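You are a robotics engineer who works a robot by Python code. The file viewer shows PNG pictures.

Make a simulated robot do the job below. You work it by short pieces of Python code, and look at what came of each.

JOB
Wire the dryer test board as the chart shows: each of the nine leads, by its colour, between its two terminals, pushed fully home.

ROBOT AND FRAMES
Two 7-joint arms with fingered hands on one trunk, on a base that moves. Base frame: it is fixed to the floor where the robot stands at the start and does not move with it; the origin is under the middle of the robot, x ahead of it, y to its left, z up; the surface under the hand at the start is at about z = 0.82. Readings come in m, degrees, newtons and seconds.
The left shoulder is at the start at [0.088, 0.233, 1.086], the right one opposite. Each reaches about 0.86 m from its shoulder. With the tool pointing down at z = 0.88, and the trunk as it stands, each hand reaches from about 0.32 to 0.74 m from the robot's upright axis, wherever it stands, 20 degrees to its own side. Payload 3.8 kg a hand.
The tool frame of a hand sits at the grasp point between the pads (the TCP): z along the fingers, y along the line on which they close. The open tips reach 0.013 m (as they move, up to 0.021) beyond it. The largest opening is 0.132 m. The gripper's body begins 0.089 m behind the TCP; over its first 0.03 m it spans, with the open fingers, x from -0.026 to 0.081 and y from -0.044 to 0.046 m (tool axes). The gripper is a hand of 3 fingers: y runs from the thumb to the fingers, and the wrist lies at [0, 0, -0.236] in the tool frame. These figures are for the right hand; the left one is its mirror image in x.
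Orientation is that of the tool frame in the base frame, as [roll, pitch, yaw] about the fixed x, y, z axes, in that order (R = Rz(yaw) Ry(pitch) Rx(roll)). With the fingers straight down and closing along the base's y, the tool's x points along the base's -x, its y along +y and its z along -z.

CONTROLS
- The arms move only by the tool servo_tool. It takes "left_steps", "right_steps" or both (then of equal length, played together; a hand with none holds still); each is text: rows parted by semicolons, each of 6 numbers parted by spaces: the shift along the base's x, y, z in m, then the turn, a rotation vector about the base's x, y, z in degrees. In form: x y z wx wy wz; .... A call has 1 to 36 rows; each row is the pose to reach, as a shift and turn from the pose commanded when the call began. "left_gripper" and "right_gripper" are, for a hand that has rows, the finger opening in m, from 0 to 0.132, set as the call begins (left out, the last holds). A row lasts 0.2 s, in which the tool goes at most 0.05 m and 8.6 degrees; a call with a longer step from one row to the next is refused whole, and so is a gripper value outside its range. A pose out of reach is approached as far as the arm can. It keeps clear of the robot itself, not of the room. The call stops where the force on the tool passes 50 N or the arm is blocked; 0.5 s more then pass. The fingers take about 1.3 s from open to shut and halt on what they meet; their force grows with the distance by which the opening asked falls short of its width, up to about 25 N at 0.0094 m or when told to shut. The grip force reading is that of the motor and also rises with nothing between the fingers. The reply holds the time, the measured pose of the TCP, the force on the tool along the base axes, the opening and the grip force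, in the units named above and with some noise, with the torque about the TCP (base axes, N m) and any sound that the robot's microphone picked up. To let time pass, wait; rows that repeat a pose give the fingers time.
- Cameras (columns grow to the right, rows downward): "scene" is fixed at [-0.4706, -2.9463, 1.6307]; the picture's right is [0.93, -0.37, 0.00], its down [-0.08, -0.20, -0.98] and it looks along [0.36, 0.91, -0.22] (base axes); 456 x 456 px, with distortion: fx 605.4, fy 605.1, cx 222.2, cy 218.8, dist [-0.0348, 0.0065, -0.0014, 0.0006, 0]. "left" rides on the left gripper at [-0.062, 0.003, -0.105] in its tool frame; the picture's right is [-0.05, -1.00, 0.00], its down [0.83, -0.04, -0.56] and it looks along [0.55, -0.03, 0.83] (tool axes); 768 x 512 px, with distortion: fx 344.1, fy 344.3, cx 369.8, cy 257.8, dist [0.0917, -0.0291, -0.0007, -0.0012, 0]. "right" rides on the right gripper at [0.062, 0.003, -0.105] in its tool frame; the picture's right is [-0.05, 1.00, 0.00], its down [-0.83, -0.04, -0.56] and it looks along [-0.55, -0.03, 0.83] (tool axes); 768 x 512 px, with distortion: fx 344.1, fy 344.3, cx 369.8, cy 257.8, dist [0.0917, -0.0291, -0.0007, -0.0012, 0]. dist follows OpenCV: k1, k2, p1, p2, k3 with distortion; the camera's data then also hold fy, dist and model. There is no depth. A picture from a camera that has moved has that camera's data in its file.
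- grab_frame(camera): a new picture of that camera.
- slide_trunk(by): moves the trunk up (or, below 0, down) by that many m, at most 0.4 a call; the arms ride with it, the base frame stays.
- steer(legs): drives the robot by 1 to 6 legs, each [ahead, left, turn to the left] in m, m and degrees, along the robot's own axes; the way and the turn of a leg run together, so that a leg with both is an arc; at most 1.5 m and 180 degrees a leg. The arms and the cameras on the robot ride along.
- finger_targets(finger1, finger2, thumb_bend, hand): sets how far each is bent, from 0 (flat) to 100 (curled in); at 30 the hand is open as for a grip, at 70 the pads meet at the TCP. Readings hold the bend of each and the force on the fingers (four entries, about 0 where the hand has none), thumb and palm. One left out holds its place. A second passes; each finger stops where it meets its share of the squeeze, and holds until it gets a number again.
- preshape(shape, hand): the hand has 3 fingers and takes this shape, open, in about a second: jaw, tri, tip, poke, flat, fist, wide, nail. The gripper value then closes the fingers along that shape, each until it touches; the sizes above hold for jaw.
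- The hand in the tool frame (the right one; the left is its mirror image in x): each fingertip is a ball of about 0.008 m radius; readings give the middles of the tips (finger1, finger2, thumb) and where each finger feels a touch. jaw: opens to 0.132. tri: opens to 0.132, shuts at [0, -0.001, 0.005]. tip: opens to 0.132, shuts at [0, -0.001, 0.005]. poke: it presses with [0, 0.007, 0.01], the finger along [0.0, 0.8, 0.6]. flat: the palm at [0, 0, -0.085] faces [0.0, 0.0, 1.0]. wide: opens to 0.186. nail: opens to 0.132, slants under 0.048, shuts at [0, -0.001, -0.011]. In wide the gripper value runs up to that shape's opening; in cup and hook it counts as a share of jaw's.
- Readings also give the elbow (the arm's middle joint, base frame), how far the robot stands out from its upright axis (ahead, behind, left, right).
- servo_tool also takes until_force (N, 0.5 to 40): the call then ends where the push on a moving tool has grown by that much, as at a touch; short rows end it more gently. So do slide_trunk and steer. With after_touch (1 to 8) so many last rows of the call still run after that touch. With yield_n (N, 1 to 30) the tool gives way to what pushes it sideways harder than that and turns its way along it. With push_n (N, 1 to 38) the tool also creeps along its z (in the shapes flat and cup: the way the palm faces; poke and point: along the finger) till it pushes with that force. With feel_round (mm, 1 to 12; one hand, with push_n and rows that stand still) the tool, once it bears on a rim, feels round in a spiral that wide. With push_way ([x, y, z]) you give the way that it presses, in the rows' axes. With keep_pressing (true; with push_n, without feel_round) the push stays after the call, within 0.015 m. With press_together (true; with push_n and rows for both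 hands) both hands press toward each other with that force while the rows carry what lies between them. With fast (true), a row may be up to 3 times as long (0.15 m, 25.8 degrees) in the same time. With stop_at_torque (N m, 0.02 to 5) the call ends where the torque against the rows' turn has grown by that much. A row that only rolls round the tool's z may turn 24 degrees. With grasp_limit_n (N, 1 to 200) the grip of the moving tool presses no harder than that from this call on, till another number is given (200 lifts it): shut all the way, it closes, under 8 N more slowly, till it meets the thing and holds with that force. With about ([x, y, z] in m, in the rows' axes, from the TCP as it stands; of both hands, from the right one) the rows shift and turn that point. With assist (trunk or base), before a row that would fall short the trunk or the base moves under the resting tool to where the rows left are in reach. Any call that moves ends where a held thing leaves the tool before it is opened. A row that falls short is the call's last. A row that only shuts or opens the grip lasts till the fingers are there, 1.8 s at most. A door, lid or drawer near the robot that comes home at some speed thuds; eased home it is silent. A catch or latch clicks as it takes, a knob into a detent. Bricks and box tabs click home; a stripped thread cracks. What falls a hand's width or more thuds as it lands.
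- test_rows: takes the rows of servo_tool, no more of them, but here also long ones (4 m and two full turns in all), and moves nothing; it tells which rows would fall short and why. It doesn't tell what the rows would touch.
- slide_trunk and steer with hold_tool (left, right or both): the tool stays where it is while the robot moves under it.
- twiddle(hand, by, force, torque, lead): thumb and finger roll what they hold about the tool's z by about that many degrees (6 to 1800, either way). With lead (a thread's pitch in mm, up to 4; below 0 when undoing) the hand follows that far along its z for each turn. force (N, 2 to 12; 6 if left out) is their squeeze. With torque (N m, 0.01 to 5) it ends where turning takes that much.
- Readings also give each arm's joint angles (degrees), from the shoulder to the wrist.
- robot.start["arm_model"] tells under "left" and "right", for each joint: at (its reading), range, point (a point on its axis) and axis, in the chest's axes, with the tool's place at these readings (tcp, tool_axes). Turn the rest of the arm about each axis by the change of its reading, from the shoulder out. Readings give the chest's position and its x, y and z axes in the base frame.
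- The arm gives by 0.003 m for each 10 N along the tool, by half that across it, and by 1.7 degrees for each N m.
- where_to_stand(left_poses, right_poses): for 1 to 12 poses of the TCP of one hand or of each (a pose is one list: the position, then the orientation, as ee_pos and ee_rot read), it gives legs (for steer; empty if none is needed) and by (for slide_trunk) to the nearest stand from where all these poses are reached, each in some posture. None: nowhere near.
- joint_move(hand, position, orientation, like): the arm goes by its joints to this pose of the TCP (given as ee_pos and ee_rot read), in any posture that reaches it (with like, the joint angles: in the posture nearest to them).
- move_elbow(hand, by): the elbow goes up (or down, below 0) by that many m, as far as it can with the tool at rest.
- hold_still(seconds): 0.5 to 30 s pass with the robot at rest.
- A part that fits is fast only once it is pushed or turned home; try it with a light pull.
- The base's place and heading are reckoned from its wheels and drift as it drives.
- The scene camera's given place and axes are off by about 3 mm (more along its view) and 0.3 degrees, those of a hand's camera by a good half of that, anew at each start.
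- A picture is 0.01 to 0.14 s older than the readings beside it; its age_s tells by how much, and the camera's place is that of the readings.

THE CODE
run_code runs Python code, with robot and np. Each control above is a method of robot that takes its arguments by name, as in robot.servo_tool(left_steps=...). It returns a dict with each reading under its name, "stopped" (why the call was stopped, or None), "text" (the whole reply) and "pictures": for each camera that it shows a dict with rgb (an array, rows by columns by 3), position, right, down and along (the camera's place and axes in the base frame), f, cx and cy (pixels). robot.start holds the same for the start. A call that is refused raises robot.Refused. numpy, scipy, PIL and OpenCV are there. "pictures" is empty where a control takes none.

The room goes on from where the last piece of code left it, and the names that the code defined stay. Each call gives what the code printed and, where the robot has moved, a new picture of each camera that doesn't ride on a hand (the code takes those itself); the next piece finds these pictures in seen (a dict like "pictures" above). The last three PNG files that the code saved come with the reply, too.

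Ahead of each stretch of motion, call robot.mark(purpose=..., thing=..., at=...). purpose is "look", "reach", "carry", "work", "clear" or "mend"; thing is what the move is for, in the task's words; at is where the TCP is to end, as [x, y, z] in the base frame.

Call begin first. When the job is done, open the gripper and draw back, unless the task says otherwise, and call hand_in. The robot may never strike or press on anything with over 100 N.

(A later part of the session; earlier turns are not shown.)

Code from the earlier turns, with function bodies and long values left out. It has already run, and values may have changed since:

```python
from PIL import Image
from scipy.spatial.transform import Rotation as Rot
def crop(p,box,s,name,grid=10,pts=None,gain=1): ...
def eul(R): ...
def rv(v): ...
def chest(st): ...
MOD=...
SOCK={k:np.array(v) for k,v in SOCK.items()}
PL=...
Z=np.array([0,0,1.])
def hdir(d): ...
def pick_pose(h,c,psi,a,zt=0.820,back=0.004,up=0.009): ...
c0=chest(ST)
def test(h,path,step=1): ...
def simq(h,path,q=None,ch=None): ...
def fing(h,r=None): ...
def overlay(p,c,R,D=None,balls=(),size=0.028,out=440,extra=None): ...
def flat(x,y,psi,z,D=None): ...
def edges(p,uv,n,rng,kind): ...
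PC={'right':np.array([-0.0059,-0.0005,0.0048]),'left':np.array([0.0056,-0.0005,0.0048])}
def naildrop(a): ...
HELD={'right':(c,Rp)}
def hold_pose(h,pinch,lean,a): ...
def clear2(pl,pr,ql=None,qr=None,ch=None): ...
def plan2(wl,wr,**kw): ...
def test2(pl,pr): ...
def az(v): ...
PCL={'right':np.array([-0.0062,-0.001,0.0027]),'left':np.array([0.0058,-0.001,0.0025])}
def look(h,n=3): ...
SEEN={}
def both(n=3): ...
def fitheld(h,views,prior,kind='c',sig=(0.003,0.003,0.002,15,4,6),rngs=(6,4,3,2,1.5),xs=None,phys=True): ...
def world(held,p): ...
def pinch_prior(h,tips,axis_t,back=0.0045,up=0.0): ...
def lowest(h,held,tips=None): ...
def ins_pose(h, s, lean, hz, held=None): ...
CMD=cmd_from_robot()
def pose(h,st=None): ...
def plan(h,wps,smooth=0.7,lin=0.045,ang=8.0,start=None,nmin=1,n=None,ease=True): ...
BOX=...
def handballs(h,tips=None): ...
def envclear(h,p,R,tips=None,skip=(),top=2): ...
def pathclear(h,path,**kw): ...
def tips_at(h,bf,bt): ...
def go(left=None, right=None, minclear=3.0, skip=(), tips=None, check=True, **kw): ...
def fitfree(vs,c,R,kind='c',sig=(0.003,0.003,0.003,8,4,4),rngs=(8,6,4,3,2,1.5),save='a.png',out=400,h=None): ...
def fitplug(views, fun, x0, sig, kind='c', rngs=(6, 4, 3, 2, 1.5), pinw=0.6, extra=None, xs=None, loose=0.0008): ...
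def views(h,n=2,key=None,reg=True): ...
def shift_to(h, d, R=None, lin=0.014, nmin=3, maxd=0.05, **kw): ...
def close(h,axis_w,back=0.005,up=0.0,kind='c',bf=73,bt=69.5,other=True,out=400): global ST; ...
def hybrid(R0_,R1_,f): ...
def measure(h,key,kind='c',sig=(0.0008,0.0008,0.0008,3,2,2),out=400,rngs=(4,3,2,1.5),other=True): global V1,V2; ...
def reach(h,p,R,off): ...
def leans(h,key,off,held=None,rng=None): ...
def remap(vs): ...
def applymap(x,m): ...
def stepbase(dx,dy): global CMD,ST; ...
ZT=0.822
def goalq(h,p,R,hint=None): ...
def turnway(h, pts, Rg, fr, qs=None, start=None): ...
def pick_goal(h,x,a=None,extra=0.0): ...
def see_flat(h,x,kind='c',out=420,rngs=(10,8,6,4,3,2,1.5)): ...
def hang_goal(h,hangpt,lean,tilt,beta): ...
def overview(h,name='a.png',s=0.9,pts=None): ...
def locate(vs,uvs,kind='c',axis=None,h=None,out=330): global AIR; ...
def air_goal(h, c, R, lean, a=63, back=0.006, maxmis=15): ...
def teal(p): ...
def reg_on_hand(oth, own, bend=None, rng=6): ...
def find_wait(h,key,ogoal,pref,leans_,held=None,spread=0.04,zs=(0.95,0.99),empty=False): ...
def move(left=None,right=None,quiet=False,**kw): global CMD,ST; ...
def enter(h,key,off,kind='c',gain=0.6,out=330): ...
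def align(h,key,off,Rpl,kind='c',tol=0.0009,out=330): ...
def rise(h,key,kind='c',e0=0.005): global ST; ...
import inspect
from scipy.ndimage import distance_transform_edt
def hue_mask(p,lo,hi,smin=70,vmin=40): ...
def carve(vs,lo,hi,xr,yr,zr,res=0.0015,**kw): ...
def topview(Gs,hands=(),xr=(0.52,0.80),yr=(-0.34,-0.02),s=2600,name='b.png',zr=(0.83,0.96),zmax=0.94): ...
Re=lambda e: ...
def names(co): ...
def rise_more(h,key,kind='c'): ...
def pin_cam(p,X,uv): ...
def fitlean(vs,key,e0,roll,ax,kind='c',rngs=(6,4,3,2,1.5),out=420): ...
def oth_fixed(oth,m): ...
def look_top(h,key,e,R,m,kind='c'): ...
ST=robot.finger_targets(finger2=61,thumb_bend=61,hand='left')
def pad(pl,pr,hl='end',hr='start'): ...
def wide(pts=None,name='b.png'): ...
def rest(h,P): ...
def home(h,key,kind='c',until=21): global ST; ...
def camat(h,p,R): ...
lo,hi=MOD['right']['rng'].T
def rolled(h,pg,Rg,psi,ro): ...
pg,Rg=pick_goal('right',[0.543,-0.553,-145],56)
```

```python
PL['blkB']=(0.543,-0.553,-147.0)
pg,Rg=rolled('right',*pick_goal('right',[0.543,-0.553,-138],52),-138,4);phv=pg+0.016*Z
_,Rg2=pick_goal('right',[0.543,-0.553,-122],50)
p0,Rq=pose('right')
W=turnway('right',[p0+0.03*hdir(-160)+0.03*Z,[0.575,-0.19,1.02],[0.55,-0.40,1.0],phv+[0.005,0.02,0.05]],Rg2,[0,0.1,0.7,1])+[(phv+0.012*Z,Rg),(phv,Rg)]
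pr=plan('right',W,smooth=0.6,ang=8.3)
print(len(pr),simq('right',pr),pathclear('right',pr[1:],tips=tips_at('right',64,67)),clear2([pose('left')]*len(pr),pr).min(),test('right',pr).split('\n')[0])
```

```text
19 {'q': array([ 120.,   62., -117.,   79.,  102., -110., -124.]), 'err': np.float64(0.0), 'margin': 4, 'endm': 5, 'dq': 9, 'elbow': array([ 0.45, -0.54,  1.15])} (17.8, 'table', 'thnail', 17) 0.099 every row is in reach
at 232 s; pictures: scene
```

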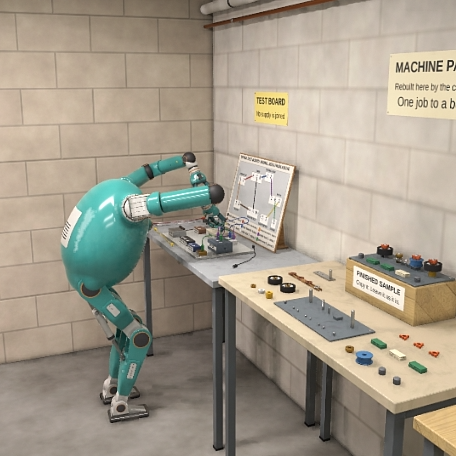

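```python
def gof(left=None,right=None,free=(),**kw):
    # as go; carries on where a call ends only because an opened, empty hand has left its plug
    r=go(left,right,**kw)
    if r['stopped'] and 'held thing left' in r['stopped'] and any('(%s hand)'%h in r['stopped'] for h in free):
        h=[h for h in free if '(%s hand)'%h in r['stopped']][0];P={'left':left,'right':right}
        cost=sum(np.array([np.linalg.norm(a-pose(k)[0])+0.002*np.degrees(Rot.from_matrix(b@pose(k)[1].T).magnitude()) for a,b in p]) for k,p in P.items() if p is not None)
        i=int(np.argmin(cost));n=len(cost)
        Q={k:None if p is None else (p[min(i+1,n-1):]) for k,p in P.items()}
        Q={k:None if p is None else [((pose(k)[0]+p[0][0])/2,hybrid(pose(k)[1],p[0][1],0.5))]+p for k,p in Q.items()}
        r=go(Q['left'],Q['right'],**kw)
    return r
robot.mark(purpose='clear',thing='blue plug in timer B',at=[float(v) for v in W[0][0]])
ST=robot.finger_targets(finger2=64,thumb_bend=66.5,hand='right');fing('right')
assert max(ST['right_finger forces'])<3
robot.mark(purpose='reach',thing='black lead, first plug',at=[float(v) for v in pg])
r=gof(right=pr,free=('right',),minclear=2)
x,own=see_flat('right',np.array(PL['blkB']),'l')
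crop(own,(0,0,768,512),1,'b.png',grid=100);
```

```text
right tips mm [[11.6, 16.0, -10.0], [-11.5, 17.0, 5.0], [-0.6, -16.9, 4.0]] bend [70.0, 64.0, 65.0] ff [0.0, 0.0, 0.0, 0.0, 0.0, 0.1] gap 0.022 F [-0.4, 0.7, -0.5]
t 237.0 right [ 0.55   -0.5491  0.854 ] err [ 1.8  1.6 -2.3] 1.3 deg F [0.7, -0.3, 0.2] ff 0.0 0.0 q [ 124   61 -123   79  106 -106 -125]
plug [   0.5411   -0.5568 -142.6095    0.8276] rms 0.47
balls in plug frame [array([ -6.6, -20.7,  21.6]), array([-14.3,  15. ,  20.5])]
at 237 s; pictures: scene, a.png, b.png
```

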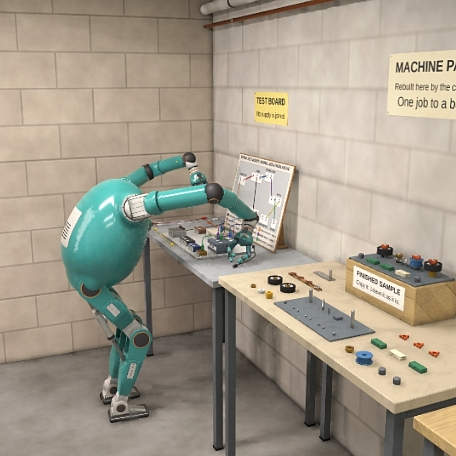

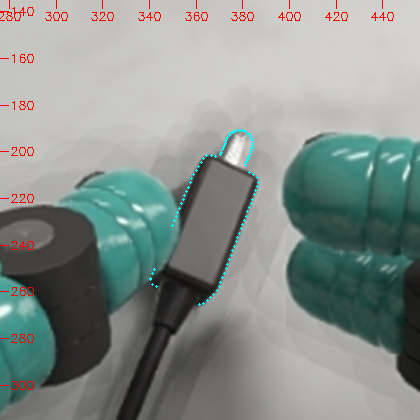

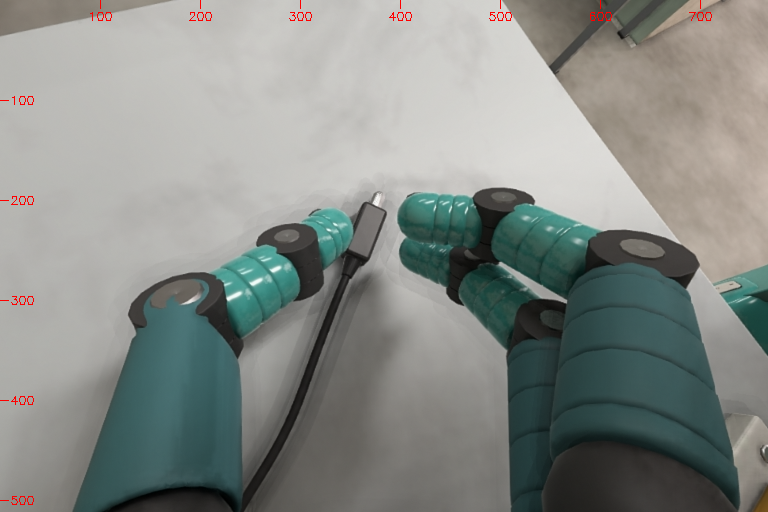

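```python
def descend(h,x,own,dyaw=0,back=-0.0065,side=0.0158,until=2.5):
    global ST
    c,R,_=flat(*x);tp,TR=own['tool'];Y=rv([0,0,dyaw]);pc=tp+TR@PC[h];TR2=Y@TR;tp2=pc-TR2@PC[h]
    tips=np.array(own['tips']);B=np.array([R.T@(tp2+TR2@t-c) for t in tips[1:]])
    d=R@np.array([back-B[:,0].mean(),np.sign(B[1,1])*side-B[1,1],0])
    C,r_,nm=handballs(h,tips);gap=((tp2+C@TR2.T)[:,2]-r_).min()-(c[2]-0.00575);print('lateral',(d*1e3).round(1),'to go %.1f'%(gap*1e3),(B*1e3).round(1))
    assert np.linalg.norm(d)<0.014 and 0.006<gap<0.03
    p0,Rq=pose(h);zs=[0.002]
    while zs[-1]<gap+0.006: zs.append(zs[-1]+(0.0045 if zs[-1]<gap-0.0075 else 0.0016))
    path=[]
    for i,z in enumerate(zs):
        f=0.6 if i==0 else 1;R1_=rv([0,0,dyaw*f])@Rq;path.append((p0+Rq@PC[h]-R1_@PC[h]+d*f-Z*z,R1_))
    r=move(**{h:path},until_force=until,quiet=True)
    if r['stopped']:CMD[h]=(np.r_[path[-1][0][:2],CMD[h][0][2]],path[-1][1])
    print('down %.1f'%((p0[2]-CMD[h][0][2])*1e3),'F',r[h+'_force'],'ff',r[h+'_finger forces'],'touch',r.get(h+'_touch'));return r
r=descend('right',x,own,dyaw=-5)
x,own=see_flat('right',x,'l',rngs=(5,4,3,2,1.5))
```

```text
lateral [-2.9 -2.9  0. ] to go 16.4 [[ -8.2 -21.   21.6]
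 [-12.9  15.3  20.5]]
down 17.5 F [0.0, 0.4, 1.8] ff [0.1, 0.1, 0.1, 0.1, 1.3, 0.1] touch [None, None, [-0.0056, -0.0185, 0.0152]]
plug [   0.54     -0.5557 -141.8344    0.8234] rms 0.63
balls in plug frame [array([ -6.8, -19. ,   8.5]), array([-10.8,  17.3,   7.5])]
at 239 s; pictures: scene, a.png
```

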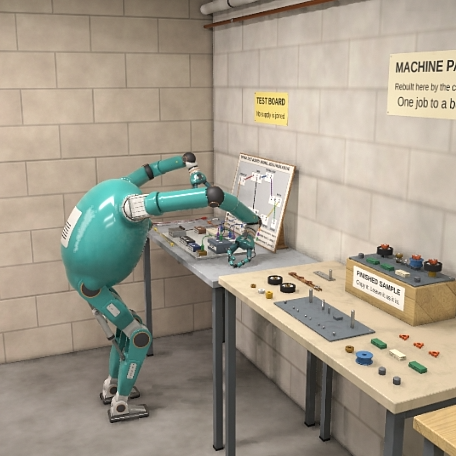

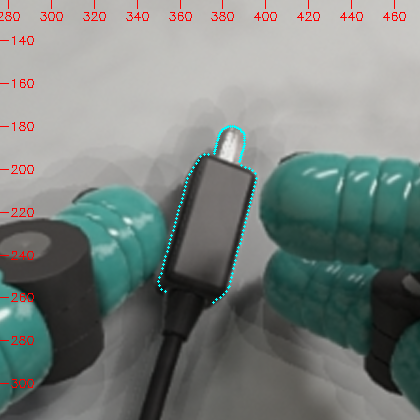

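```python
p0,Rq=pose('right');d=0.003*hdir(x[2])+0.0003*Z
r=move(right=[(p0+d,Rq),(p0+d,Rq)])
close('right',hdir(x[2]),back=0.005,up=0.004,kind='l',other=False)
```

```text
t 240.1 right [ 0.547  -0.5552  0.8379] err [ 4.1  0.4 -1.2] 1.3 deg F [0.2, 0.2, 1.2] ff 0.0 0.8 q [ 121   61 -123   75  108 -105 -123]
right tips mm [[11.6, 16.0, -10.0], [-12.1, 8.4, 3.4], [0.1, -11.3, 5.6]] bend [70.0, 70.0, 70.0] ff [0.0, 8.7, 0.0, 0.1, 11.5, 0.0] gap 0.0194 F [0.2, 0.8, 2.9]
no sockets
right held: d [-0.2 -0.3 -0.7] [-4.2  0.7 -1.5] rms 0.34 balls [[-4.6, -11.8, 3.8], [-5.2, 11.5, 5.5]] axis [-0.879 -0.476 -0.022]
finger clearance ([-1.6, 8.9, 9.5], 69)
at 241 s; pictures: scene, a.png
```

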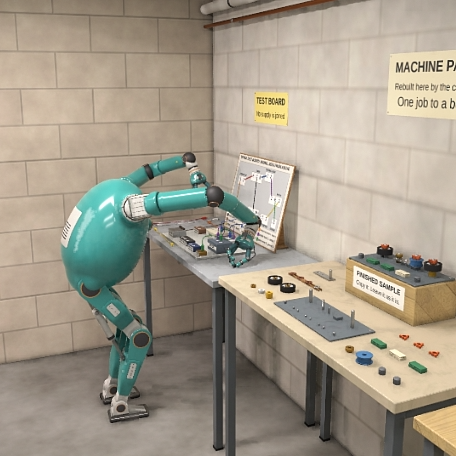

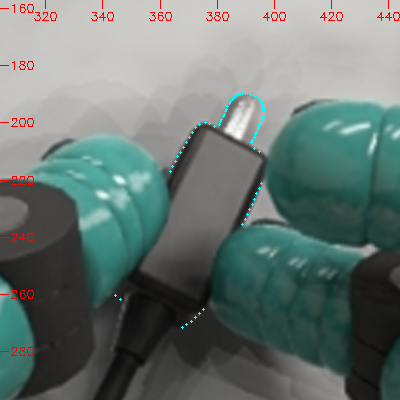

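```python
HP=np.array([0.575,-0.45,0.903])
p0,Rq=pose('right');q0,_=pose('left')
for lean,tilt,beta in [(-145,15,19),(-145,20,10),(-135,20,15)]:
    pH,RH=hang_goal('right',HP,lean,tilt,beta)
    pH=np.array([0.54,-0.497,1.176])
    W=turnway('right',[p0+[0,0,0.02],[0.60,-0.555,0.93],[0.68,-0.55,1.04],[0.65,-0.53,1.14],pH],RH,[0,0.3,0.7,1,1])
    pL,RL=hold_pose('left',HP+0.065*hdir(135)+0.075*Z,135,62)
    WL=turnway('left',[[0.56,-0.15,1.04],[0.52,-0.32,1.03],pL],RL,[0.4,0.9,1])
    pl,pr=plan2(WL,W,smooth=0.6,ang=7.0,lin=0.036)
    print(len(pl),(-RH@HELD['right'][1][:,0]).round(2),simq('left',pl),simq('right',pr),clear2(pl,pr).min(),pathclear('right',pr[1:],skip=('table',)),pathclear('left',pl),test2(pl,pr))
```

```text
18 [0.03 0.3  0.95] {'q': array([135.,  13., -75.,  82., -97.,  73., 119.]), 'err': np.float64(0.0), 'margin': 31, 'endm': 35, 'dq': 6, 'elbow': array([ 0.46, -0.02,  1.18])} {'q': array([ 128.,  108.,  -56.,  110.,  108.,  -97., -129.]), 'err': np.float64(0.0), 'margin': 7, 'endm': 18, 'dq': 7, 'elbow': array([ 0.23, -0.67,  1.2 ])} 0.104 (119.7, 'shaft', 'f2', 0) (89.1, 'plugME', 'thnail', 14) every row is in reach
18 [0.11 0.22 0.97] {'q': array([135.,  13., -75.,  82., -97.,  73., 119.]), 'err': np.float64(0.0), 'margin': 31, 'endm': 35, 'dq': 6, 'elbow': array([ 0.46, -0.02,  1.18])} {'q': array([ 128.,  106.,  -57.,  104.,  113.,  -99., -131.]), 'err': np.float64(0.0), 'margin': 7, 'endm': 16, 'dq': 7, 'elbow': array([ 0.24, -0.67,  1.2 ])} 0.108 (119.6, 'shaft', 'f2', 0) (89.1, 'plugME', 'thnail', 14) every row is in reach
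19 [-0.01  0.29  0.96] {'q': array([135.,  13., -75.,  82., -97.,  73., 119.]), 'err': np.float64(0.0), 'margin': 31, 'endm': 35, 'dq': 5, 'elbow': array([ 0.46, -0.02,  1.18])} {'q': array([ 125.,  109.,  -54.,  106.,  114.,  -95., -142.]), 'err': np.float64(0.0), 'margin': 7, 'endm': 20, 'dq': 7, 'elbow': array([ 0.23, -0.67,  1.2 ])} 0.113 (119.4, 'shaft', 'f2', 0) (89.1, 'plugME', 'thnail', 15) every row is in reach
at 241 s; pictures: scene
```

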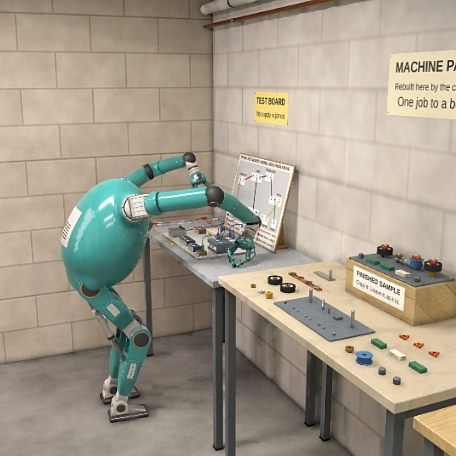

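```python
_,RH=hang_goal('right',HP,-145,20,10)
W=turnway('right',[p0+[0,0,0.02],[0.60,-0.555,0.93],[0.69,-0.56,1.04],[0.66,-0.55,1.10],[0.555,-0.505,1.115],pH],RH,[0,0.3,0.7,0.95,1,1])
pl,pr=plan2(WL,W,smooth=0.6,ang=7.0,lin=0.032)
print(len(pl),clear2(pl,pr).min())
robot.mark(purpose='carry',thing='black lead',at=[float(v) for v in pH])
r=go(pl,pr,skip=('table',))
ST=robot.hold_still(seconds=1.5)
own,oth=overview('left',pts=HP)
```

```text
19 0.108
t 245.3 left [ 0.5249 -0.3971  0.9782] err [-0.8  0.6 -1.6] 0.3 deg F [0.0, 0.4, -0.3] ff 0.1 0.1 q [ 132   12  -72   82 -101   77  119]
t 245.3 right [ 0.544  -0.4948  1.1775] err [4.  2.2 1.5] 1.3 deg F [0.8, -0.3, 0.5] ff 7.4 7.4 q [ 150  107  -81  105  113  -96 -132]
no sockets
at 249 s; pictures: scene, a.png
```

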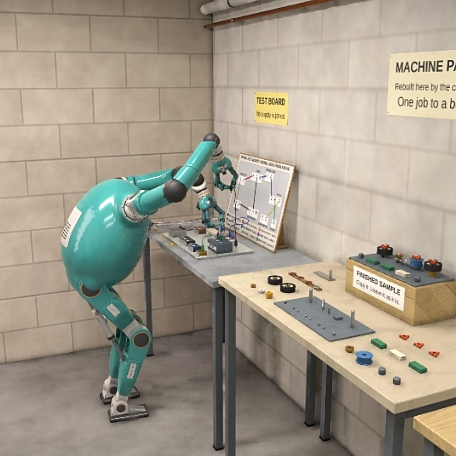

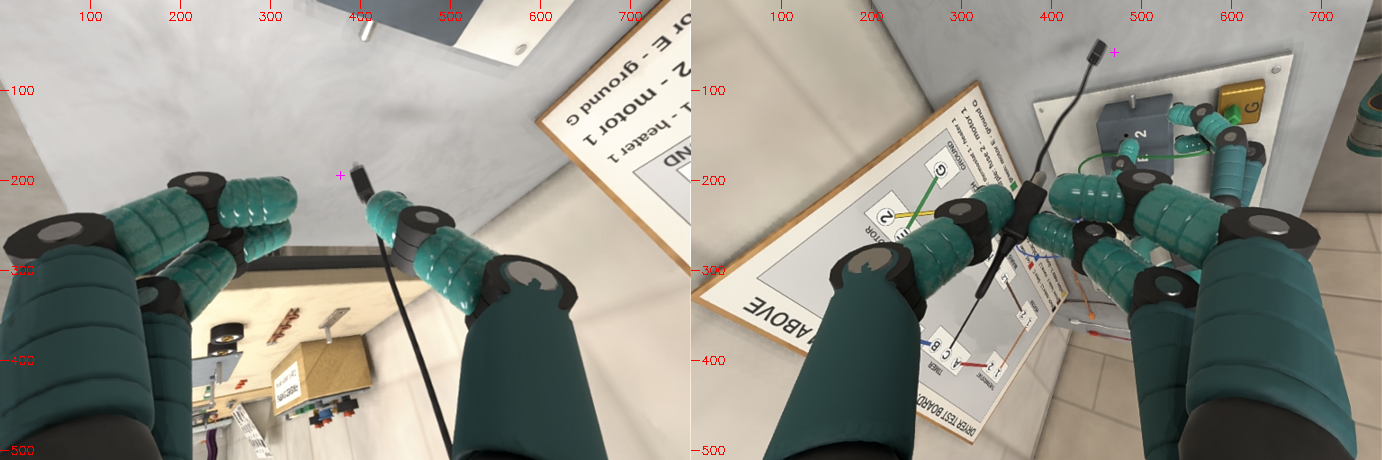

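```python
ST=robot.hold_still(seconds=1.0)
own,oth=views('left',2)
def blob(p,uv,test,rad=22):
    x_,y_=int(uv[0]),int(uv[1]);y0=max(0,y_-rad);x0=max(0,x_-rad);I=p['rgb'][y0:y_+rad,x0:x_+rad].astype(float);m=test(I);dt=distance_transform_edt(m);w=(dt>=0.7*dt.max())*dt;yy,xx=np.indices(w.shape);return np.array([x0+(xx*w).sum()/w.sum(),y0+(yy*w).sum()/w.sum()])
dark=lambda I:(I.max(-1)<85)&(I.max(-1)-I.min(-1)<25)
uv1=blob(own,(402,201),dark);uv2=blob(oth,(451,58),dark);print(uv1,uv2)
c,R=locate([own,oth],[uv1,uv2],'l')
```

```text
no sockets
[398.6333 190.7053] [454.0352  59.0816]
tri [ 0.5911 -0.4496  0.8973] [-1.  -0.2 -0.6  0.5]
plug [ 0.5918 -0.4495  0.9005] axis [ 0.001 -0.043 -0.999] faces [(46, 0.39), (46, 0.43), (45, 0.45)]
at 250 s; pictures: scene, a.png
```

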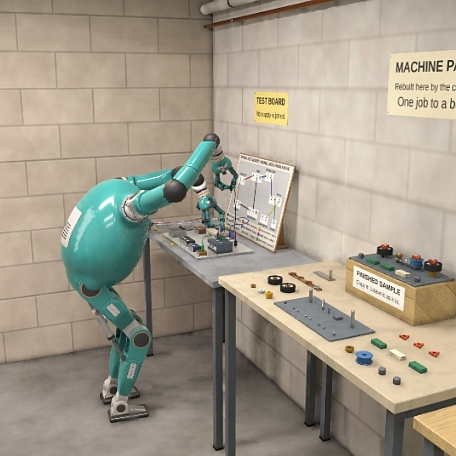

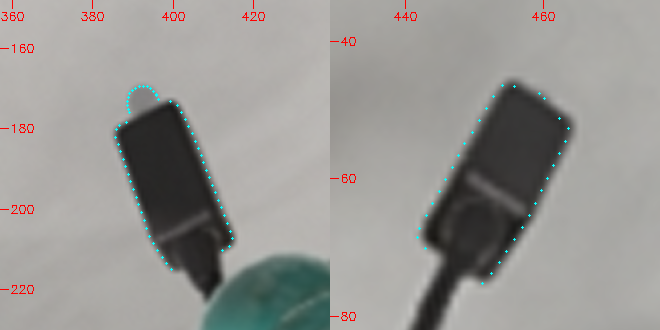

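```python
pg,Rg,u=air_goal('left',c,R,136);print(az(u))
ps=pg+0.032*u+0.012*Z
pl=plan('left',[(ps,Rg)],lin=0.03,nmin=4)
print(simq('left',pl+[(pg,Rg)]),clear2(pl+[(pg,Rg)],[pose('right')]*(len(pl)+1)).min(),envclear('left',pg,Rg))
robot.mark(purpose='reach',thing='black lead, hanging plug',at=[float(v) for v in pg])
r=go(left=pl)
own,oth=views('left',2)
AIR=fitfree([own,oth],c,R,'l',h='left')
```

```text
136.00000352291138
{'q': array([125.,   4., -76.,  60., -98.,  63.,  99.]), 'err': np.float64(0.0), 'margin': 27, 'endm': 27, 'dq': 12, 'elbow': array([ 0.46, -0.05,  1.11])} 0.099 [(43.7, 'plugME', 'cam'), (57.8, 'shaft', 'f1')]
t 251.1 left [ 0.5659 -0.4205  0.9144] err [-0.3  0.7 -2.4] 0.6 deg F [-0.4, 0.7, 0.6] ff 0.1 0.0 q [ 123    9  -74   73 -103   66  107]
no sockets
free plug [ 0.5903 -0.4485  0.9002] moved [-1.5  0.9 -0.3] [-2.3  0.   0.5] rms 0.38
pinch - plug centre (along, n, u) mm [-16.1   1.9  32.8]
at 251 s; pictures: scene, a.png
```

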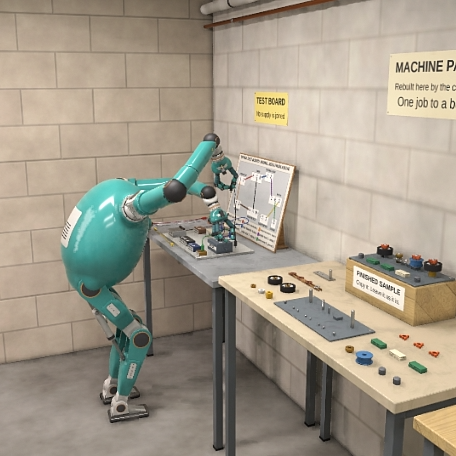

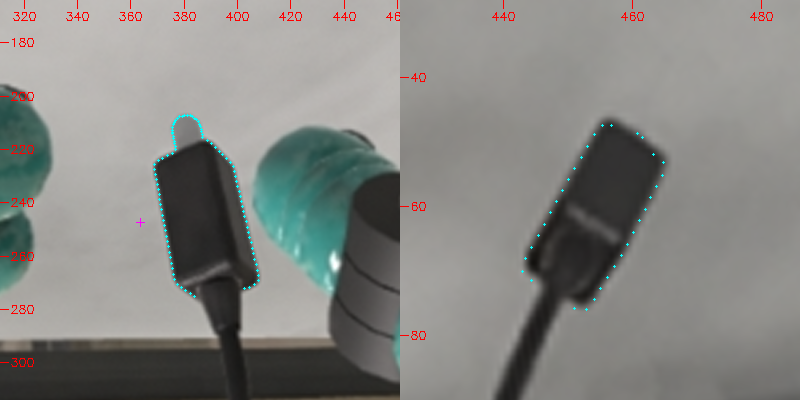

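```python
c,R=AIR;tp,TR=SEEN['left'];d=c-0.007*R[:,0]+0.0015*u-(tp+TR@PCL['left']);print(d)
r=shift_to('left',d)
own,oth=views('left',2);oth=reg_on_hand(oth,own,(61,61))
AIR=fitfree([own,oth],c,R,'l',h='left',sig=(0.002,0.002,0.002,8,3,3),rngs=(6,4,3,2,1.5))
```

```text
[ 0.0209 -0.0227 -0.0084]
t 252.5 left [ 0.5878 -0.4425  0.9068] err [ 0.7  1.4 -1.6] 0.6 deg F [-0.6, -0.6, 0.5] ff 0.0 0.0 q [ 123    4  -73   61 -102   65  100]
no sockets
watching camera shifted [-0.6  1.1  0.2] score 0.76 63
free plug [ 0.5892 -0.4485  0.9019] moved [-1.1  0.1  1.7] [ 0.5 -0.1 -0.1] rms 0.36
pinch - plug centre (along, n, u) mm [-7.   0.5  0.1]
at 253 s; pictures: scene, a.png
```

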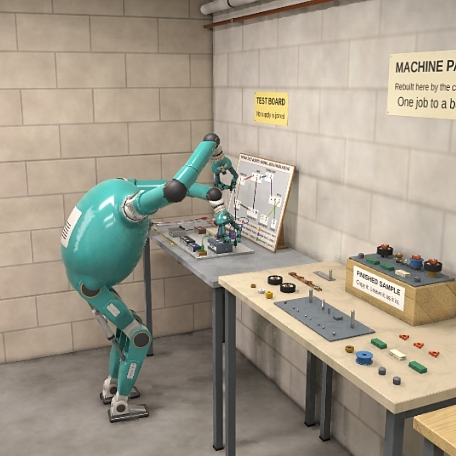

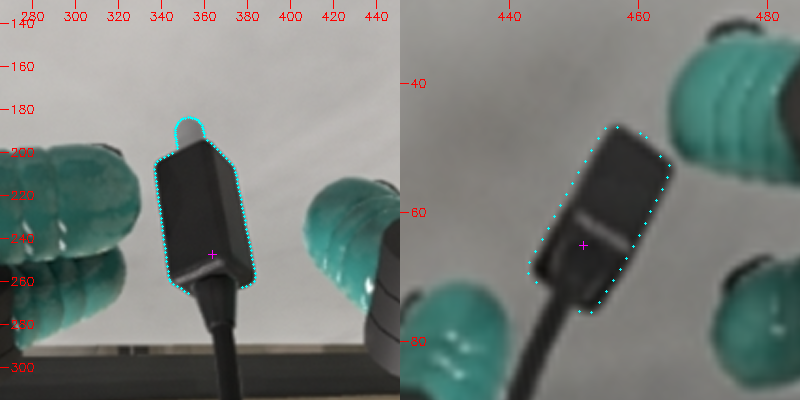

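```python
close('left',AIR[1][:,0],back=0.007,up=0.0,kind='l',other=False)
def regrip(h,kind='c',save='b.png'):
    own=look(h,3);hd,rms=fitheld(h,[own],HELD[h],kind,(0.0015,0.0015,0.0015,6,5,5),(6,4,3,2,1.5));HELD[h]=hd;c,R=world(hd,own);print('finger clearance',lowest(h,hd))
    Image.fromarray(overlay(own,c,R,None,own['balls'],out=350)).save(save)
regrip('right','l')
for off_ in ([0.088,-0.137],[0.03,0.03]):
    print(off_)
    for h,k in (('right','TC'),('left','TC'),('right','L1'),('left','L1')): leans(h,k,np.array(off_),HELD[h],range(45,215,15))
```

```text
left tips mm [[-11.6, 19.1, -10.9], [12.0, 6.8, 4.1], [0.1, -13.5, 4.5]] bend [69.0, 71.0, 69.0] ff [0.1, 12.0, 0.1, 0.0, 12.0, 0.1] gap 0.0221 F [0.3, 0.0, -1.2]
no sockets
left held: d [-0.8  0.5  0.8] [-4.2 -0.1  3.4] rms 0.36 balls [[-5.5, 11.6, 0.1], [-6.9, -11.8, -1.7]] axis [-0.111 -0.138 -0.984]
finger clearance ([7.7, 9.8, 11.2], 89)
right held: d [-0.3  1.  -0.6] [-0.9 -2.1 -0.8] rms 0.52 balls [[-3.3, -12.1, 4.2], [-4.6, 13.2, 5.3]] axis [-0.134 -0.227 -0.965]
finger clearance ([-3.8, 7.6, 8.9], 64)
[0.088, -0.137]
right TC -45:10/-16plugT -60:23/-12plugT -75:7/-13plugT -90:6/-13plugT -105:31/-4plugT -120:37/-2knob -135:31/-2plugT -150:30/-3plugT -165:32/-2plugT -180:29/-1plugT -195:24/3plugT -210:21/5knob
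left TC 45:22/0knob 60:30/0knob 75:38/-1knob 90:46/-1knob 105:45/-2knob 120:39/-2knob 135:33/-2knob 150:31/0knob 165:30/1knob 180:32/0plugT 195:20/-6plugT 210:8/-12plugT
right L1 -45:19/25 -60:8/25 -75:10/21 -90:11/24 -105:3/25 -120:--/25 -135:--/25 -150:--/25 -165:--/25 -180:4/25 -195:13/25 -210:20/25
left L1 45:33/33 60:26/33 75:19/33 90:13/33 105:7/33 120:3/33 135:0/33 150:0/33 165:2/33 180:0/33 195:5/33 210:15/33
[0.03, 0.03]
right TC -45:--/-16plugT -60:9/-12plugT -75:25/-13plugT -90:10/-13plugT -105:2/-4plugT -120:25/-2knob -135:36/-2plugT -150:30/-3plugT -165:27/-2plugT -180:28/-1plugT -195:29/3plugT -210:24/5knob
left TC 45:--/0knob 60:--/0knob 75:31/-1knob 90:43/-1knob 105:49/-2knob 120:52/-2knob 135:50/-2knob 150:48/0knob 165:43/1knob 180:37/0plugT 195:29/-6plugT 210:22/-12plugT
right L1 -45:28/25 -60:27/25 -75:18/21 -90:5/24 -105:9/25 -120:6/25 -135:0/25 -150:--/25 -165:--/25 -180:--/25 -195:--/25 -210:2/25
left L1 45:37/33 60:44/33 75:50/33 90:43/33 105:38/33 120:35/33 135:34/33 150:35/33 165:22/33 180:11/33 195:0/33 210:--/33
at 254 s; pictures: scene, a.png, b.png
```

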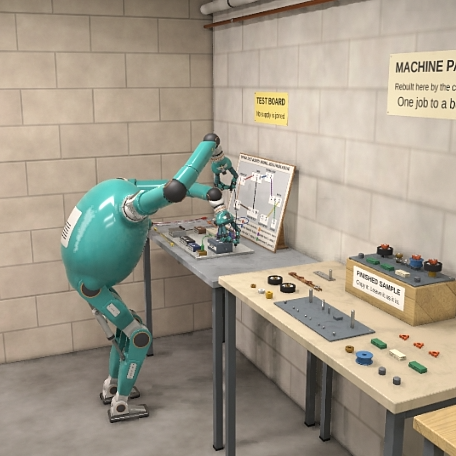

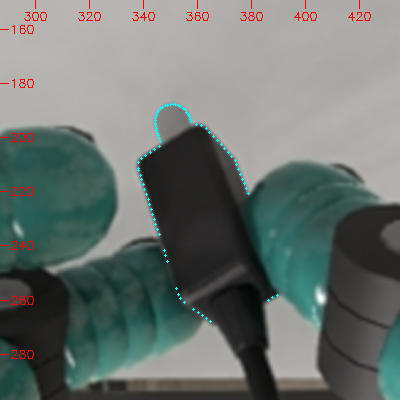

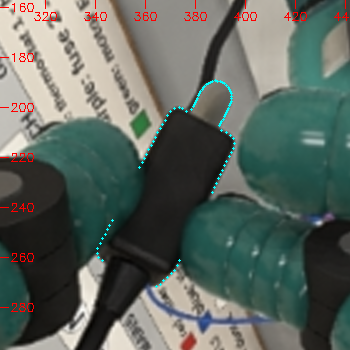

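```python
def fineclear(h,p,R,tips,obs):
    C,r_,nm=handballs(h,tips);W_=p+C@R.T;out={}
    for name,(cx,cy,rad,z1) in obs.items():
        dr=np.hypot(W_[:,0]-cx,W_[:,1]-cy)-rad;dz=W_[:,2]-z1;d=np.hypot(np.maximum(dr,0),np.maximum(dz,0))+np.minimum(np.maximum(dr,dz),0)-r_;i=d.argmin();out[name]=(round(float(d[i])*1e3,1),nm[i])
    return out
b=BOX['knob'];obs={'knob':((b[0]+b[1])/2,(b[2]+b[3])/2,0.0125,b[4]),'TB':(*SOCK['TB'][:2],0.0075,SOCK['TB'][2]+0.0254),'TBcable':(*SOCK['TB'][:2],0.003,SOCK['TB'][2]+0.06)}
for h,ls in (('left',(140,150,160,170,180)),('right',(-190,-200,-210))):
    for l in ls:
        p_,R_=ins_pose(h,SOCK['TC'],l,-0.0055);print(h,l,fineclear(h,p_,R_,np.array(ST[h+'_fingertips']),obs),fineclear(h,p_,R_,tips_at(h,65.3,65.6),obs))
```

```text
left 140 {'knob': (-2.9, 'thnail'), 'TB': (13.4, 'f2'), 'TBcable': (17.9, 'f2')} {'knob': (-2.5, 'thnail'), 'TB': (14.8, 'f2'), 'TBcable': (19.3, 'f2')}
left 150 {'knob': (-1.3, 'thnail'), 'TB': (11.7, 'f2'), 'TBcable': (16.2, 'f2')} {'knob': (-2.0, 'thnail'), 'TB': (11.5, 'f2'), 'TBcable': (16.0, 'f2')}
left 160 {'knob': (0.8, 'thnail'), 'TB': (10.1, 'f2'), 'TBcable': (14.5, 'f2')} {'knob': (0.2, 'thnail'), 'TB': (8.2, 'f2'), 'TBcable': (12.7, 'f2')}
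left 170 {'knob': (3.1, 'thnail'), 'TB': (7.6, 'f2'), 'TBcable': (11.9, 'f2')} {'knob': (2.9, 'thnail'), 'TB': (5.2, 'f2'), 'TBcable': (9.7, 'f2')}
left 180 {'knob': (5.6, 'thnail'), 'TB': (4.7, 'f2'), 'TBcable': (8.3, 'f2')} {'knob': (5.8, 'thnail'), 'TB': (1.5, 'f2'), 'TBcable': (6.0, 'f2')}
right -190 {'knob': (11.8, 'f2nail'), 'TB': (4.3, 'th'), 'TBcable': (4.1, 'th')} {'knob': (14.3, 'thnail'), 'TB': (4.5, 'th'), 'TBcable': (3.5, 'th')}
right -200 {'knob': (9.9, 'f2nail'), 'TB': (6.6, 'th'), 'TBcable': (8.2, 'th')} {'knob': (13.7, 'f2nail'), 'TB': (6.8, 'th'), 'TBcable': (7.9, 'th')}
right -210 {'knob': (7.9, 'f2nail'), 'TB': (9.3, 'th'), 'TBcable': (12.5, 'th')} {'knob': (10.9, 'f2nail'), 'TB': (8.7, 'thnail'), 'TBcable': (12.5, 'th')}
at 254 s; pictures: none, as the robot has not moved
```

```python
DB=np.array([-0.058,0.167,0])
ph,Rh=ins_pose('left',SOCK['TC'],172,0.007)
pw,Rw=ins_pose('right',np.array([0.575,-0.27,1.03]),-110,0)
p0,_=pose('left');p1,_=pose('right')
pl_end=np.array([0.66,-0.27,1.04]);_,Rl=ins_pose('left',SOCK['TC'],160,0.007)
WL=turnway('left',[p0+[0.0,0.03,0.07],pl_end+[-0.03,-0.06,-0.01],pl_end],Rl,[0,0.6,1])
WR=turnway('right',[p1+[0.02,0.0,0.0],pw-DB+[0,0,0.01]],Rw,[0.2,1])
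pl,pr=plan2(WL,WR,smooth=0.6,lin=0.036)
dist=[np.linalg.norm(a[0]-b[0]) for a,b in zip(pl,pr)]
print(len(pl),np.round(dist,2),clear2(pl,pr),simq('left',pl),simq('right',pr),pathclear('left',pl),pathclear('right',pr),test2(pl,pr))
assert clear2(pl,pr).min()>0.025 and max(dist)<0.285
robot.mark(purpose='carry',thing='black lead to timer C',at=[float(v) for v in ph])
r=go(pl,pr)
stepbase(DB[0],DB[1])
Lv,Rv=both(3);xm,m=remap([Lv,Rv])
V1,V2=Lv,Rv;wide(np.array(list(SOCK.values())))
```

```text
10 [0.26 0.23 0.2  0.18 0.16 0.16 0.17 0.18 0.18 0.18] [0.1   0.102 0.092 0.087 0.091 0.096 0.105 0.115 0.12  0.122] {'q': array([136.,  27., -77.,  75., -94.,  81., 110.]), 'err': np.float64(0.0), 'margin': 28, 'endm': 34, 'dq': 3, 'elbow': array([0.47, 0.05, 1.21])} {'q': array([  74.,   82.,  -11.,   86.,  115.,  -94., -171.]), 'err': np.float64(0.0), 'margin': 0, 'endm': 1, 'dq': 27, 'elbow': array([ 0.33, -0.65,  1.08])} (59.7, 'plugME', 'cam', 0) (186.5, 'motor', 'f2nail', 9) every row is in reach
t 256.6 left [ 0.659  -0.2691  1.0395] err [-1.   0.9 -0.5] 0.3 deg F [-0.3, -0.6, -0.1] ff 13.1 13.0 q [134  26 -73  76 -97  84 110]
t 256.6 right [ 0.6366 -0.4505  1.0687] err [ 5.  -0.6  2. ] 0.9 deg F [0.4, 0.2, -0.9] ff 7.6 7.6 q [  75   82  -13   84  116  -93 -172]
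None [ 0.0884 -0.1371  0.    ] [0.028, 0.0294, 0.2] 258.8
['TC', 'L2', 'L1', 'N', 'D1', 'D2', 'TA', 'TC'] shift [-1.6   3.44  0.19] res 0.8
at 259 s; pictures: scene, b.png
```

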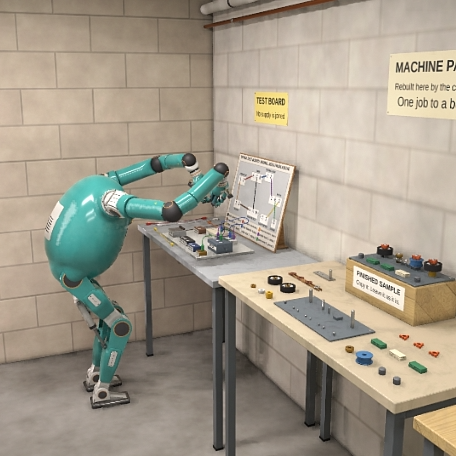

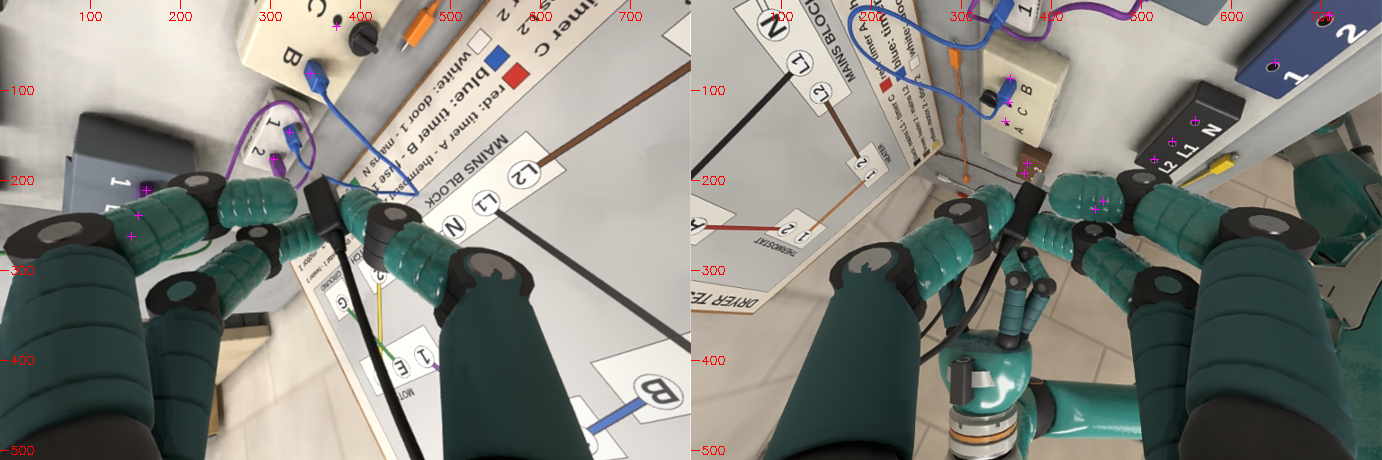

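```python
applymap(xm,m);OFF=np.array(ST['robot x, y, heading'][:2])
for key,ls in (('L1',(-95,-105,-115,-125,-135,-150,-165,-180,-200,-215,-230)),('TC',(-195,-205))):
  for l in ls:
    p_,R_=ins_pose('right',SOCK[key],l,0.0);R0_=pose('right')[1]
    P_=plan('right',[(p_+0.08*Z,hybrid(R0_,R_,0.9)),(p_,R_)],ang=5,lin=0.03);s_=simq('right',P_);print(key,l,s_,test('right',P_[:36]).split('\n')[0][:150])
```

```text
L1 -95 {'q': array([  48.,   64.,   -6.,  121.,   99.,  -82., -165.]), 'err': np.float64(0.0), 'margin': 2, 'endm': 7, 'dq': 6, 'elbow': array([ 0.25, -0.47,  0.94])} every row is in reach
L1 -105 {'q': array([  44.,   69.,   -6.,  127.,   95.,  -73., -154.]), 'err': np.float64(0.0), 'margin': 3, 'endm': 17, 'dq': 7, 'elbow': array([ 0.23, -0.49,  0.96])} every row is in reach
L1 -115 {'q': array([  42.,   75.,   -7.,  133.,   89.,  -65., -140.]), 'err': np.float64(0.0), 'margin': 3, 'endm': 11, 'dq': 8, 'elbow': array([ 0.22, -0.5 ,  0.98])} every row is in reach
L1 -125 {'q': array([  42.,   80.,  -11.,  139.,   79.,  -60., -122.]), 'err': np.float64(0.0), 'margin': 4, 'endm': 5, 'dq': 8, 'elbow': array([ 0.21, -0.51,  1.01])} every row is in reach
L1 -135 {'q': array([  41.,   69.,   -6.,  144.,   67.,  -74., -109.]), 'err': np.float64(0.0006), 'margin': 0, 'endm': 0, 'dq': 10, 'elbow': array([ 0.22, -0.49,  0.95])} every row is in reach
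L1 -150 {'q': array([  46.,   39.,    0.,  144.,   51., -107., -107.]), 'err': np.float64(0.0255), 'margin': 0, 'endm': 0, 'dq': 34, 'elbow': array([ 0.25, -0.38,  0.84])} right hand would fall short: row 8, 9, 10, 11, 12 (row 8: joint 4 at its end (1 is at the shoulder); short by 0.025 m and 3.0 degrees; the last pose i
L1 -165 {'q': array([  50.,   21.,   -3.,  144.,   28., -115., -104.]), 'err': np.float64(0.088), 'margin': 0, 'endm': 0, 'dq': 24, 'elbow': array([ 0.27, -0.29,  0.8 ])} right hand would fall short: row 10, 11, 12, 13, 14, 15 (row 10: joint 4 at its end (1 is at the shoulder); short by 0.023 m and 5.0 degrees; the last
L1 -180 {'q': array([  77.,   53.,  -43.,  144.,   44., -115.,  -47.]), 'err': np.float64(0.0569), 'margin': 0, 'endm': 0, 'dq': 38, 'elbow': array([ 0.36, -0.39,  0.97])} right hand would fall short: row 11, 12, 13, 14, 15, 16, 17, 18 (row 11: joint 4 at its end (1 is at the shoulder); short by 0.009 m and 2.0 degrees; 
L1 -200 {'q': array([ 100.,   52.,  -71.,  144.,   54., -115.,   -6.]), 'err': np.float64(0.1003), 'margin': 0, 'endm': 0, 'dq': 35, 'elbow': array([ 0.41, -0.34,  1.06])} right hand would fall short: row 12, 13, 14, 15, 16, 17, 18, 19, 20, 21 (row 12: joint 4 at its end (1 is at the shoulder); short by 0.005 m and 1.0 d
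L1 -215 {'q': array([ 132.,   48., -102.,  139.,   71., -100.,   22.]), 'err': np.float64(0.0613), 'margin': 0, 'endm': 5, 'dq': 22, 'elbow': array([ 0.41, -0.28,  1.2 ])} right hand would fall short: row 14, 15, 16, 17, 18, 19, 20, 21, 22, 23, 24 (row 14: joint 4, 6 at its end (1 is at the shoulder); short by 0.007 m an
L1 -230 {'q': array([ 137.,   42., -106.,  130.,   83.,  -98.,   32.]), 'err': np.float64(0.0188), 'margin': 0, 'endm': 14, 'dq': 17, 'elbow': array([ 0.41, -0.24,  1.22])} right hand would fall short: row 17 (row 17: joint 4, 6 at its end (1 is at the shoulder); short by 0.012 m and 5.0 degrees; another posture of the ar
TC -195 {'q': array([109.,  52., -76., 110.,  50., -92., -33.]), 'err': np.float64(0.0), 'margin': 5, 'endm': 23, 'dq': 9, 'elbow': array([ 0.42, -0.33,  1.1 ])} right hand would fall short: row 13, 14, 15, 16, 17, 18, 19, 20 (row 13: the arm would meet the other arm; short by 0.008 m and 2.0 degrees; the last 
TC -205 {'q': array([116.,  47., -84., 105.,  55., -95., -22.]), 'err': np.float64(0.0), 'margin': 5, 'endm': 20, 'dq': 9, 'elbow': array([ 0.43, -0.3 ,  1.12])} right hand would fall short: row 14, 15, 16, 17, 18, 19, 20, 21, 22 (row 14: the arm would meet the other arm; short by 0.008 m and 3.0 degrees; the l
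at 259 s; pictures: scene
```

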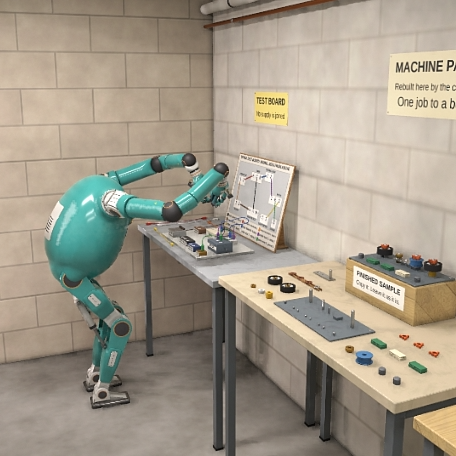

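```python
ph,Rh=ins_pose('left',SOCK['TC'],172,0.007)
pw,Rw=find_wait('right','TC',(ph,Rh),(0.54,-0.25),[-120,-128,-112],zs=(0.98,1.01),spread=0.025)
p0,_=pose('left')
WL=[(ph+[-0.015,0.005,0.06],hybrid(pose('left')[1],Rh,0.9)),(ph+0.025*Z,Rh),(ph,Rh)]
pl,pr=plan2(WL,[(pw,Rw)],smooth=0.5,lin=0.025)
print(len(pl),clear2(pl,pr).min(),simq('left',pl),simq('right',pr),pathclear('left',pl),pathclear('right',pr),test2(pl,pr))
```

```text
wait [ 0.54 -0.25  0.98] -120 sees True [318. 166.] margin 16 clear 0.127 apart 0.23
9 0.124 {'q': array([ 125.,   25.,  -85.,   75., -105.,   75.,  123.]), 'err': np.float64(0.0), 'margin': 32, 'endm': 40, 'dq': 3, 'elbow': array([0.43, 0.22, 1.14])} {'q': array([  49.,   78.,   10.,  107.,  106.,  -85., -154.]), 'err': np.float64(0.0), 'margin': 2, 'endm': 18, 'dq': 4, 'elbow': array([ 0.23, -0.51,  1.02])} (6.0, 'plugTB', 'f2', 8) (82.4, 'plugM1', 'thnail', 8) every row is in reach
at 259 s; pictures: scene
```

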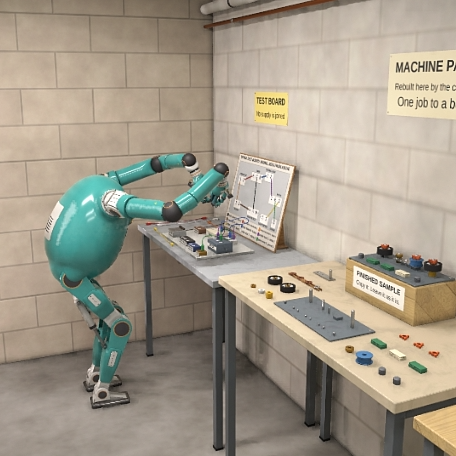

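```python
r=go(pl,pr)
off,Rpl=measure('left','TC','l',sig=(0.0012,0.0012,0.0012,5,4,4),rngs=(6,4,3,2,1.5));wide(SOCK['TC'])
```

```text
t 261.1 left [ 0.6424 -0.0742  0.9101] err [-0.8 -0.1  1. ] 0.1 deg F [0.0, -0.7, -0.7] ff 13.0 13.1 q [ 124   24  -81   74 -108   78  122]
t 261.1 right [ 0.5378 -0.2613  1.0066] err [ 1.4  1.2 -0.1] 0.4 deg F [-1.9, 0.3, -0.5] ff 7.7 7.6 q [  47   92    1  106  117  -72 -160]
left held: d [-0.2  0.3  0.8] [-0.8  0.3 -0.6] rms 0.44 balls [[-5.1, 12.2, 0.4], [-6.5, -12.1, -2.6]] axis [ 0.01   0.012 -1.   ]
tip - socket mm [-1.54  0.63  8.33] tilt 0.9 sees socket [True, True] shift [ 0.2 -0.1 -0. ]
at 261 s; pictures: scene, a.png, b.png
```

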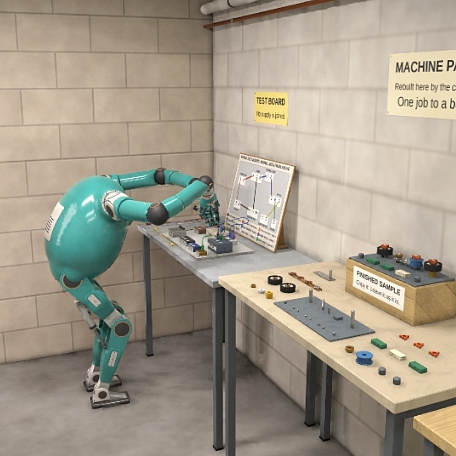

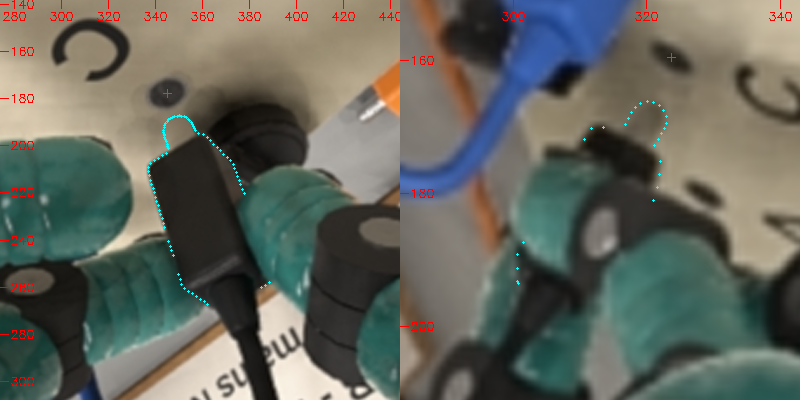

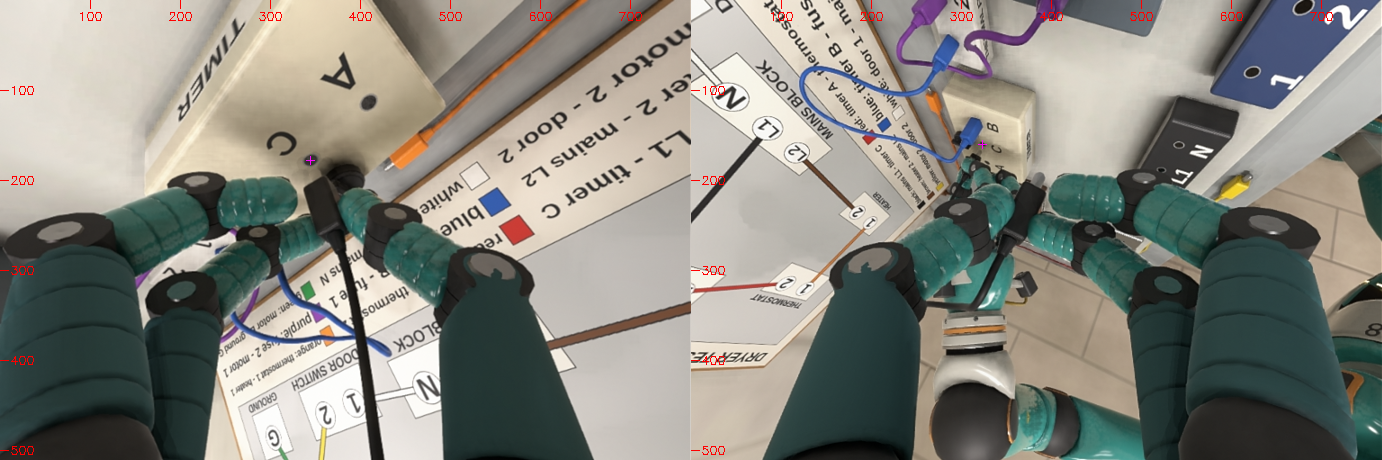

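```python
robot.mark(purpose='work',thing='black plug into timer C',at=[float(v) for v in ph-0.017*Z])
off,Rpl=align('left','TC',off,Rpl,'l',tol=0.0011)
if np.linalg.norm(off[:2])<0.0016:
    F=enter('left','TC',off,'l')
```

```text
left held: d [ 0.1  0.  -0.2] [-0.2 -0.3  0.4] rms 0.47 balls [[-5.0, 12.2, 0.6], [-6.7, -12.1, -2.5]] axis [ 0.003  0.006 -1.   ]
tip - socket mm [1.71 0.68 1.58] tilt 0.4 sees socket [True, True] shift [ 0.1 -0.2 -0.2]
left held: d [ 0.2  0.1 -0.4] [-0.6 -0.7 -0.1] rms 0.47 balls [[-5.2, 12.0, 1.2], [-6.9, -12.2, -2.1]] axis [-0.009  0.011 -1.   ]
tip - socket mm [-0.47  0.08  1.53] tilt 0.8 sees socket [True, True] shift [ 0.3 -0.2 -0. ]
t 264.3 left [ 0.6434 -0.0739  0.8981] err [-0.4  1.2  0.8] 0.1 deg F [-0.1, -0.2, 0.7] ff 11.0 10.4 q [ 122   24  -82   74 -109   76  123]
at 264 s; pictures: scene, a.png, b.png
```

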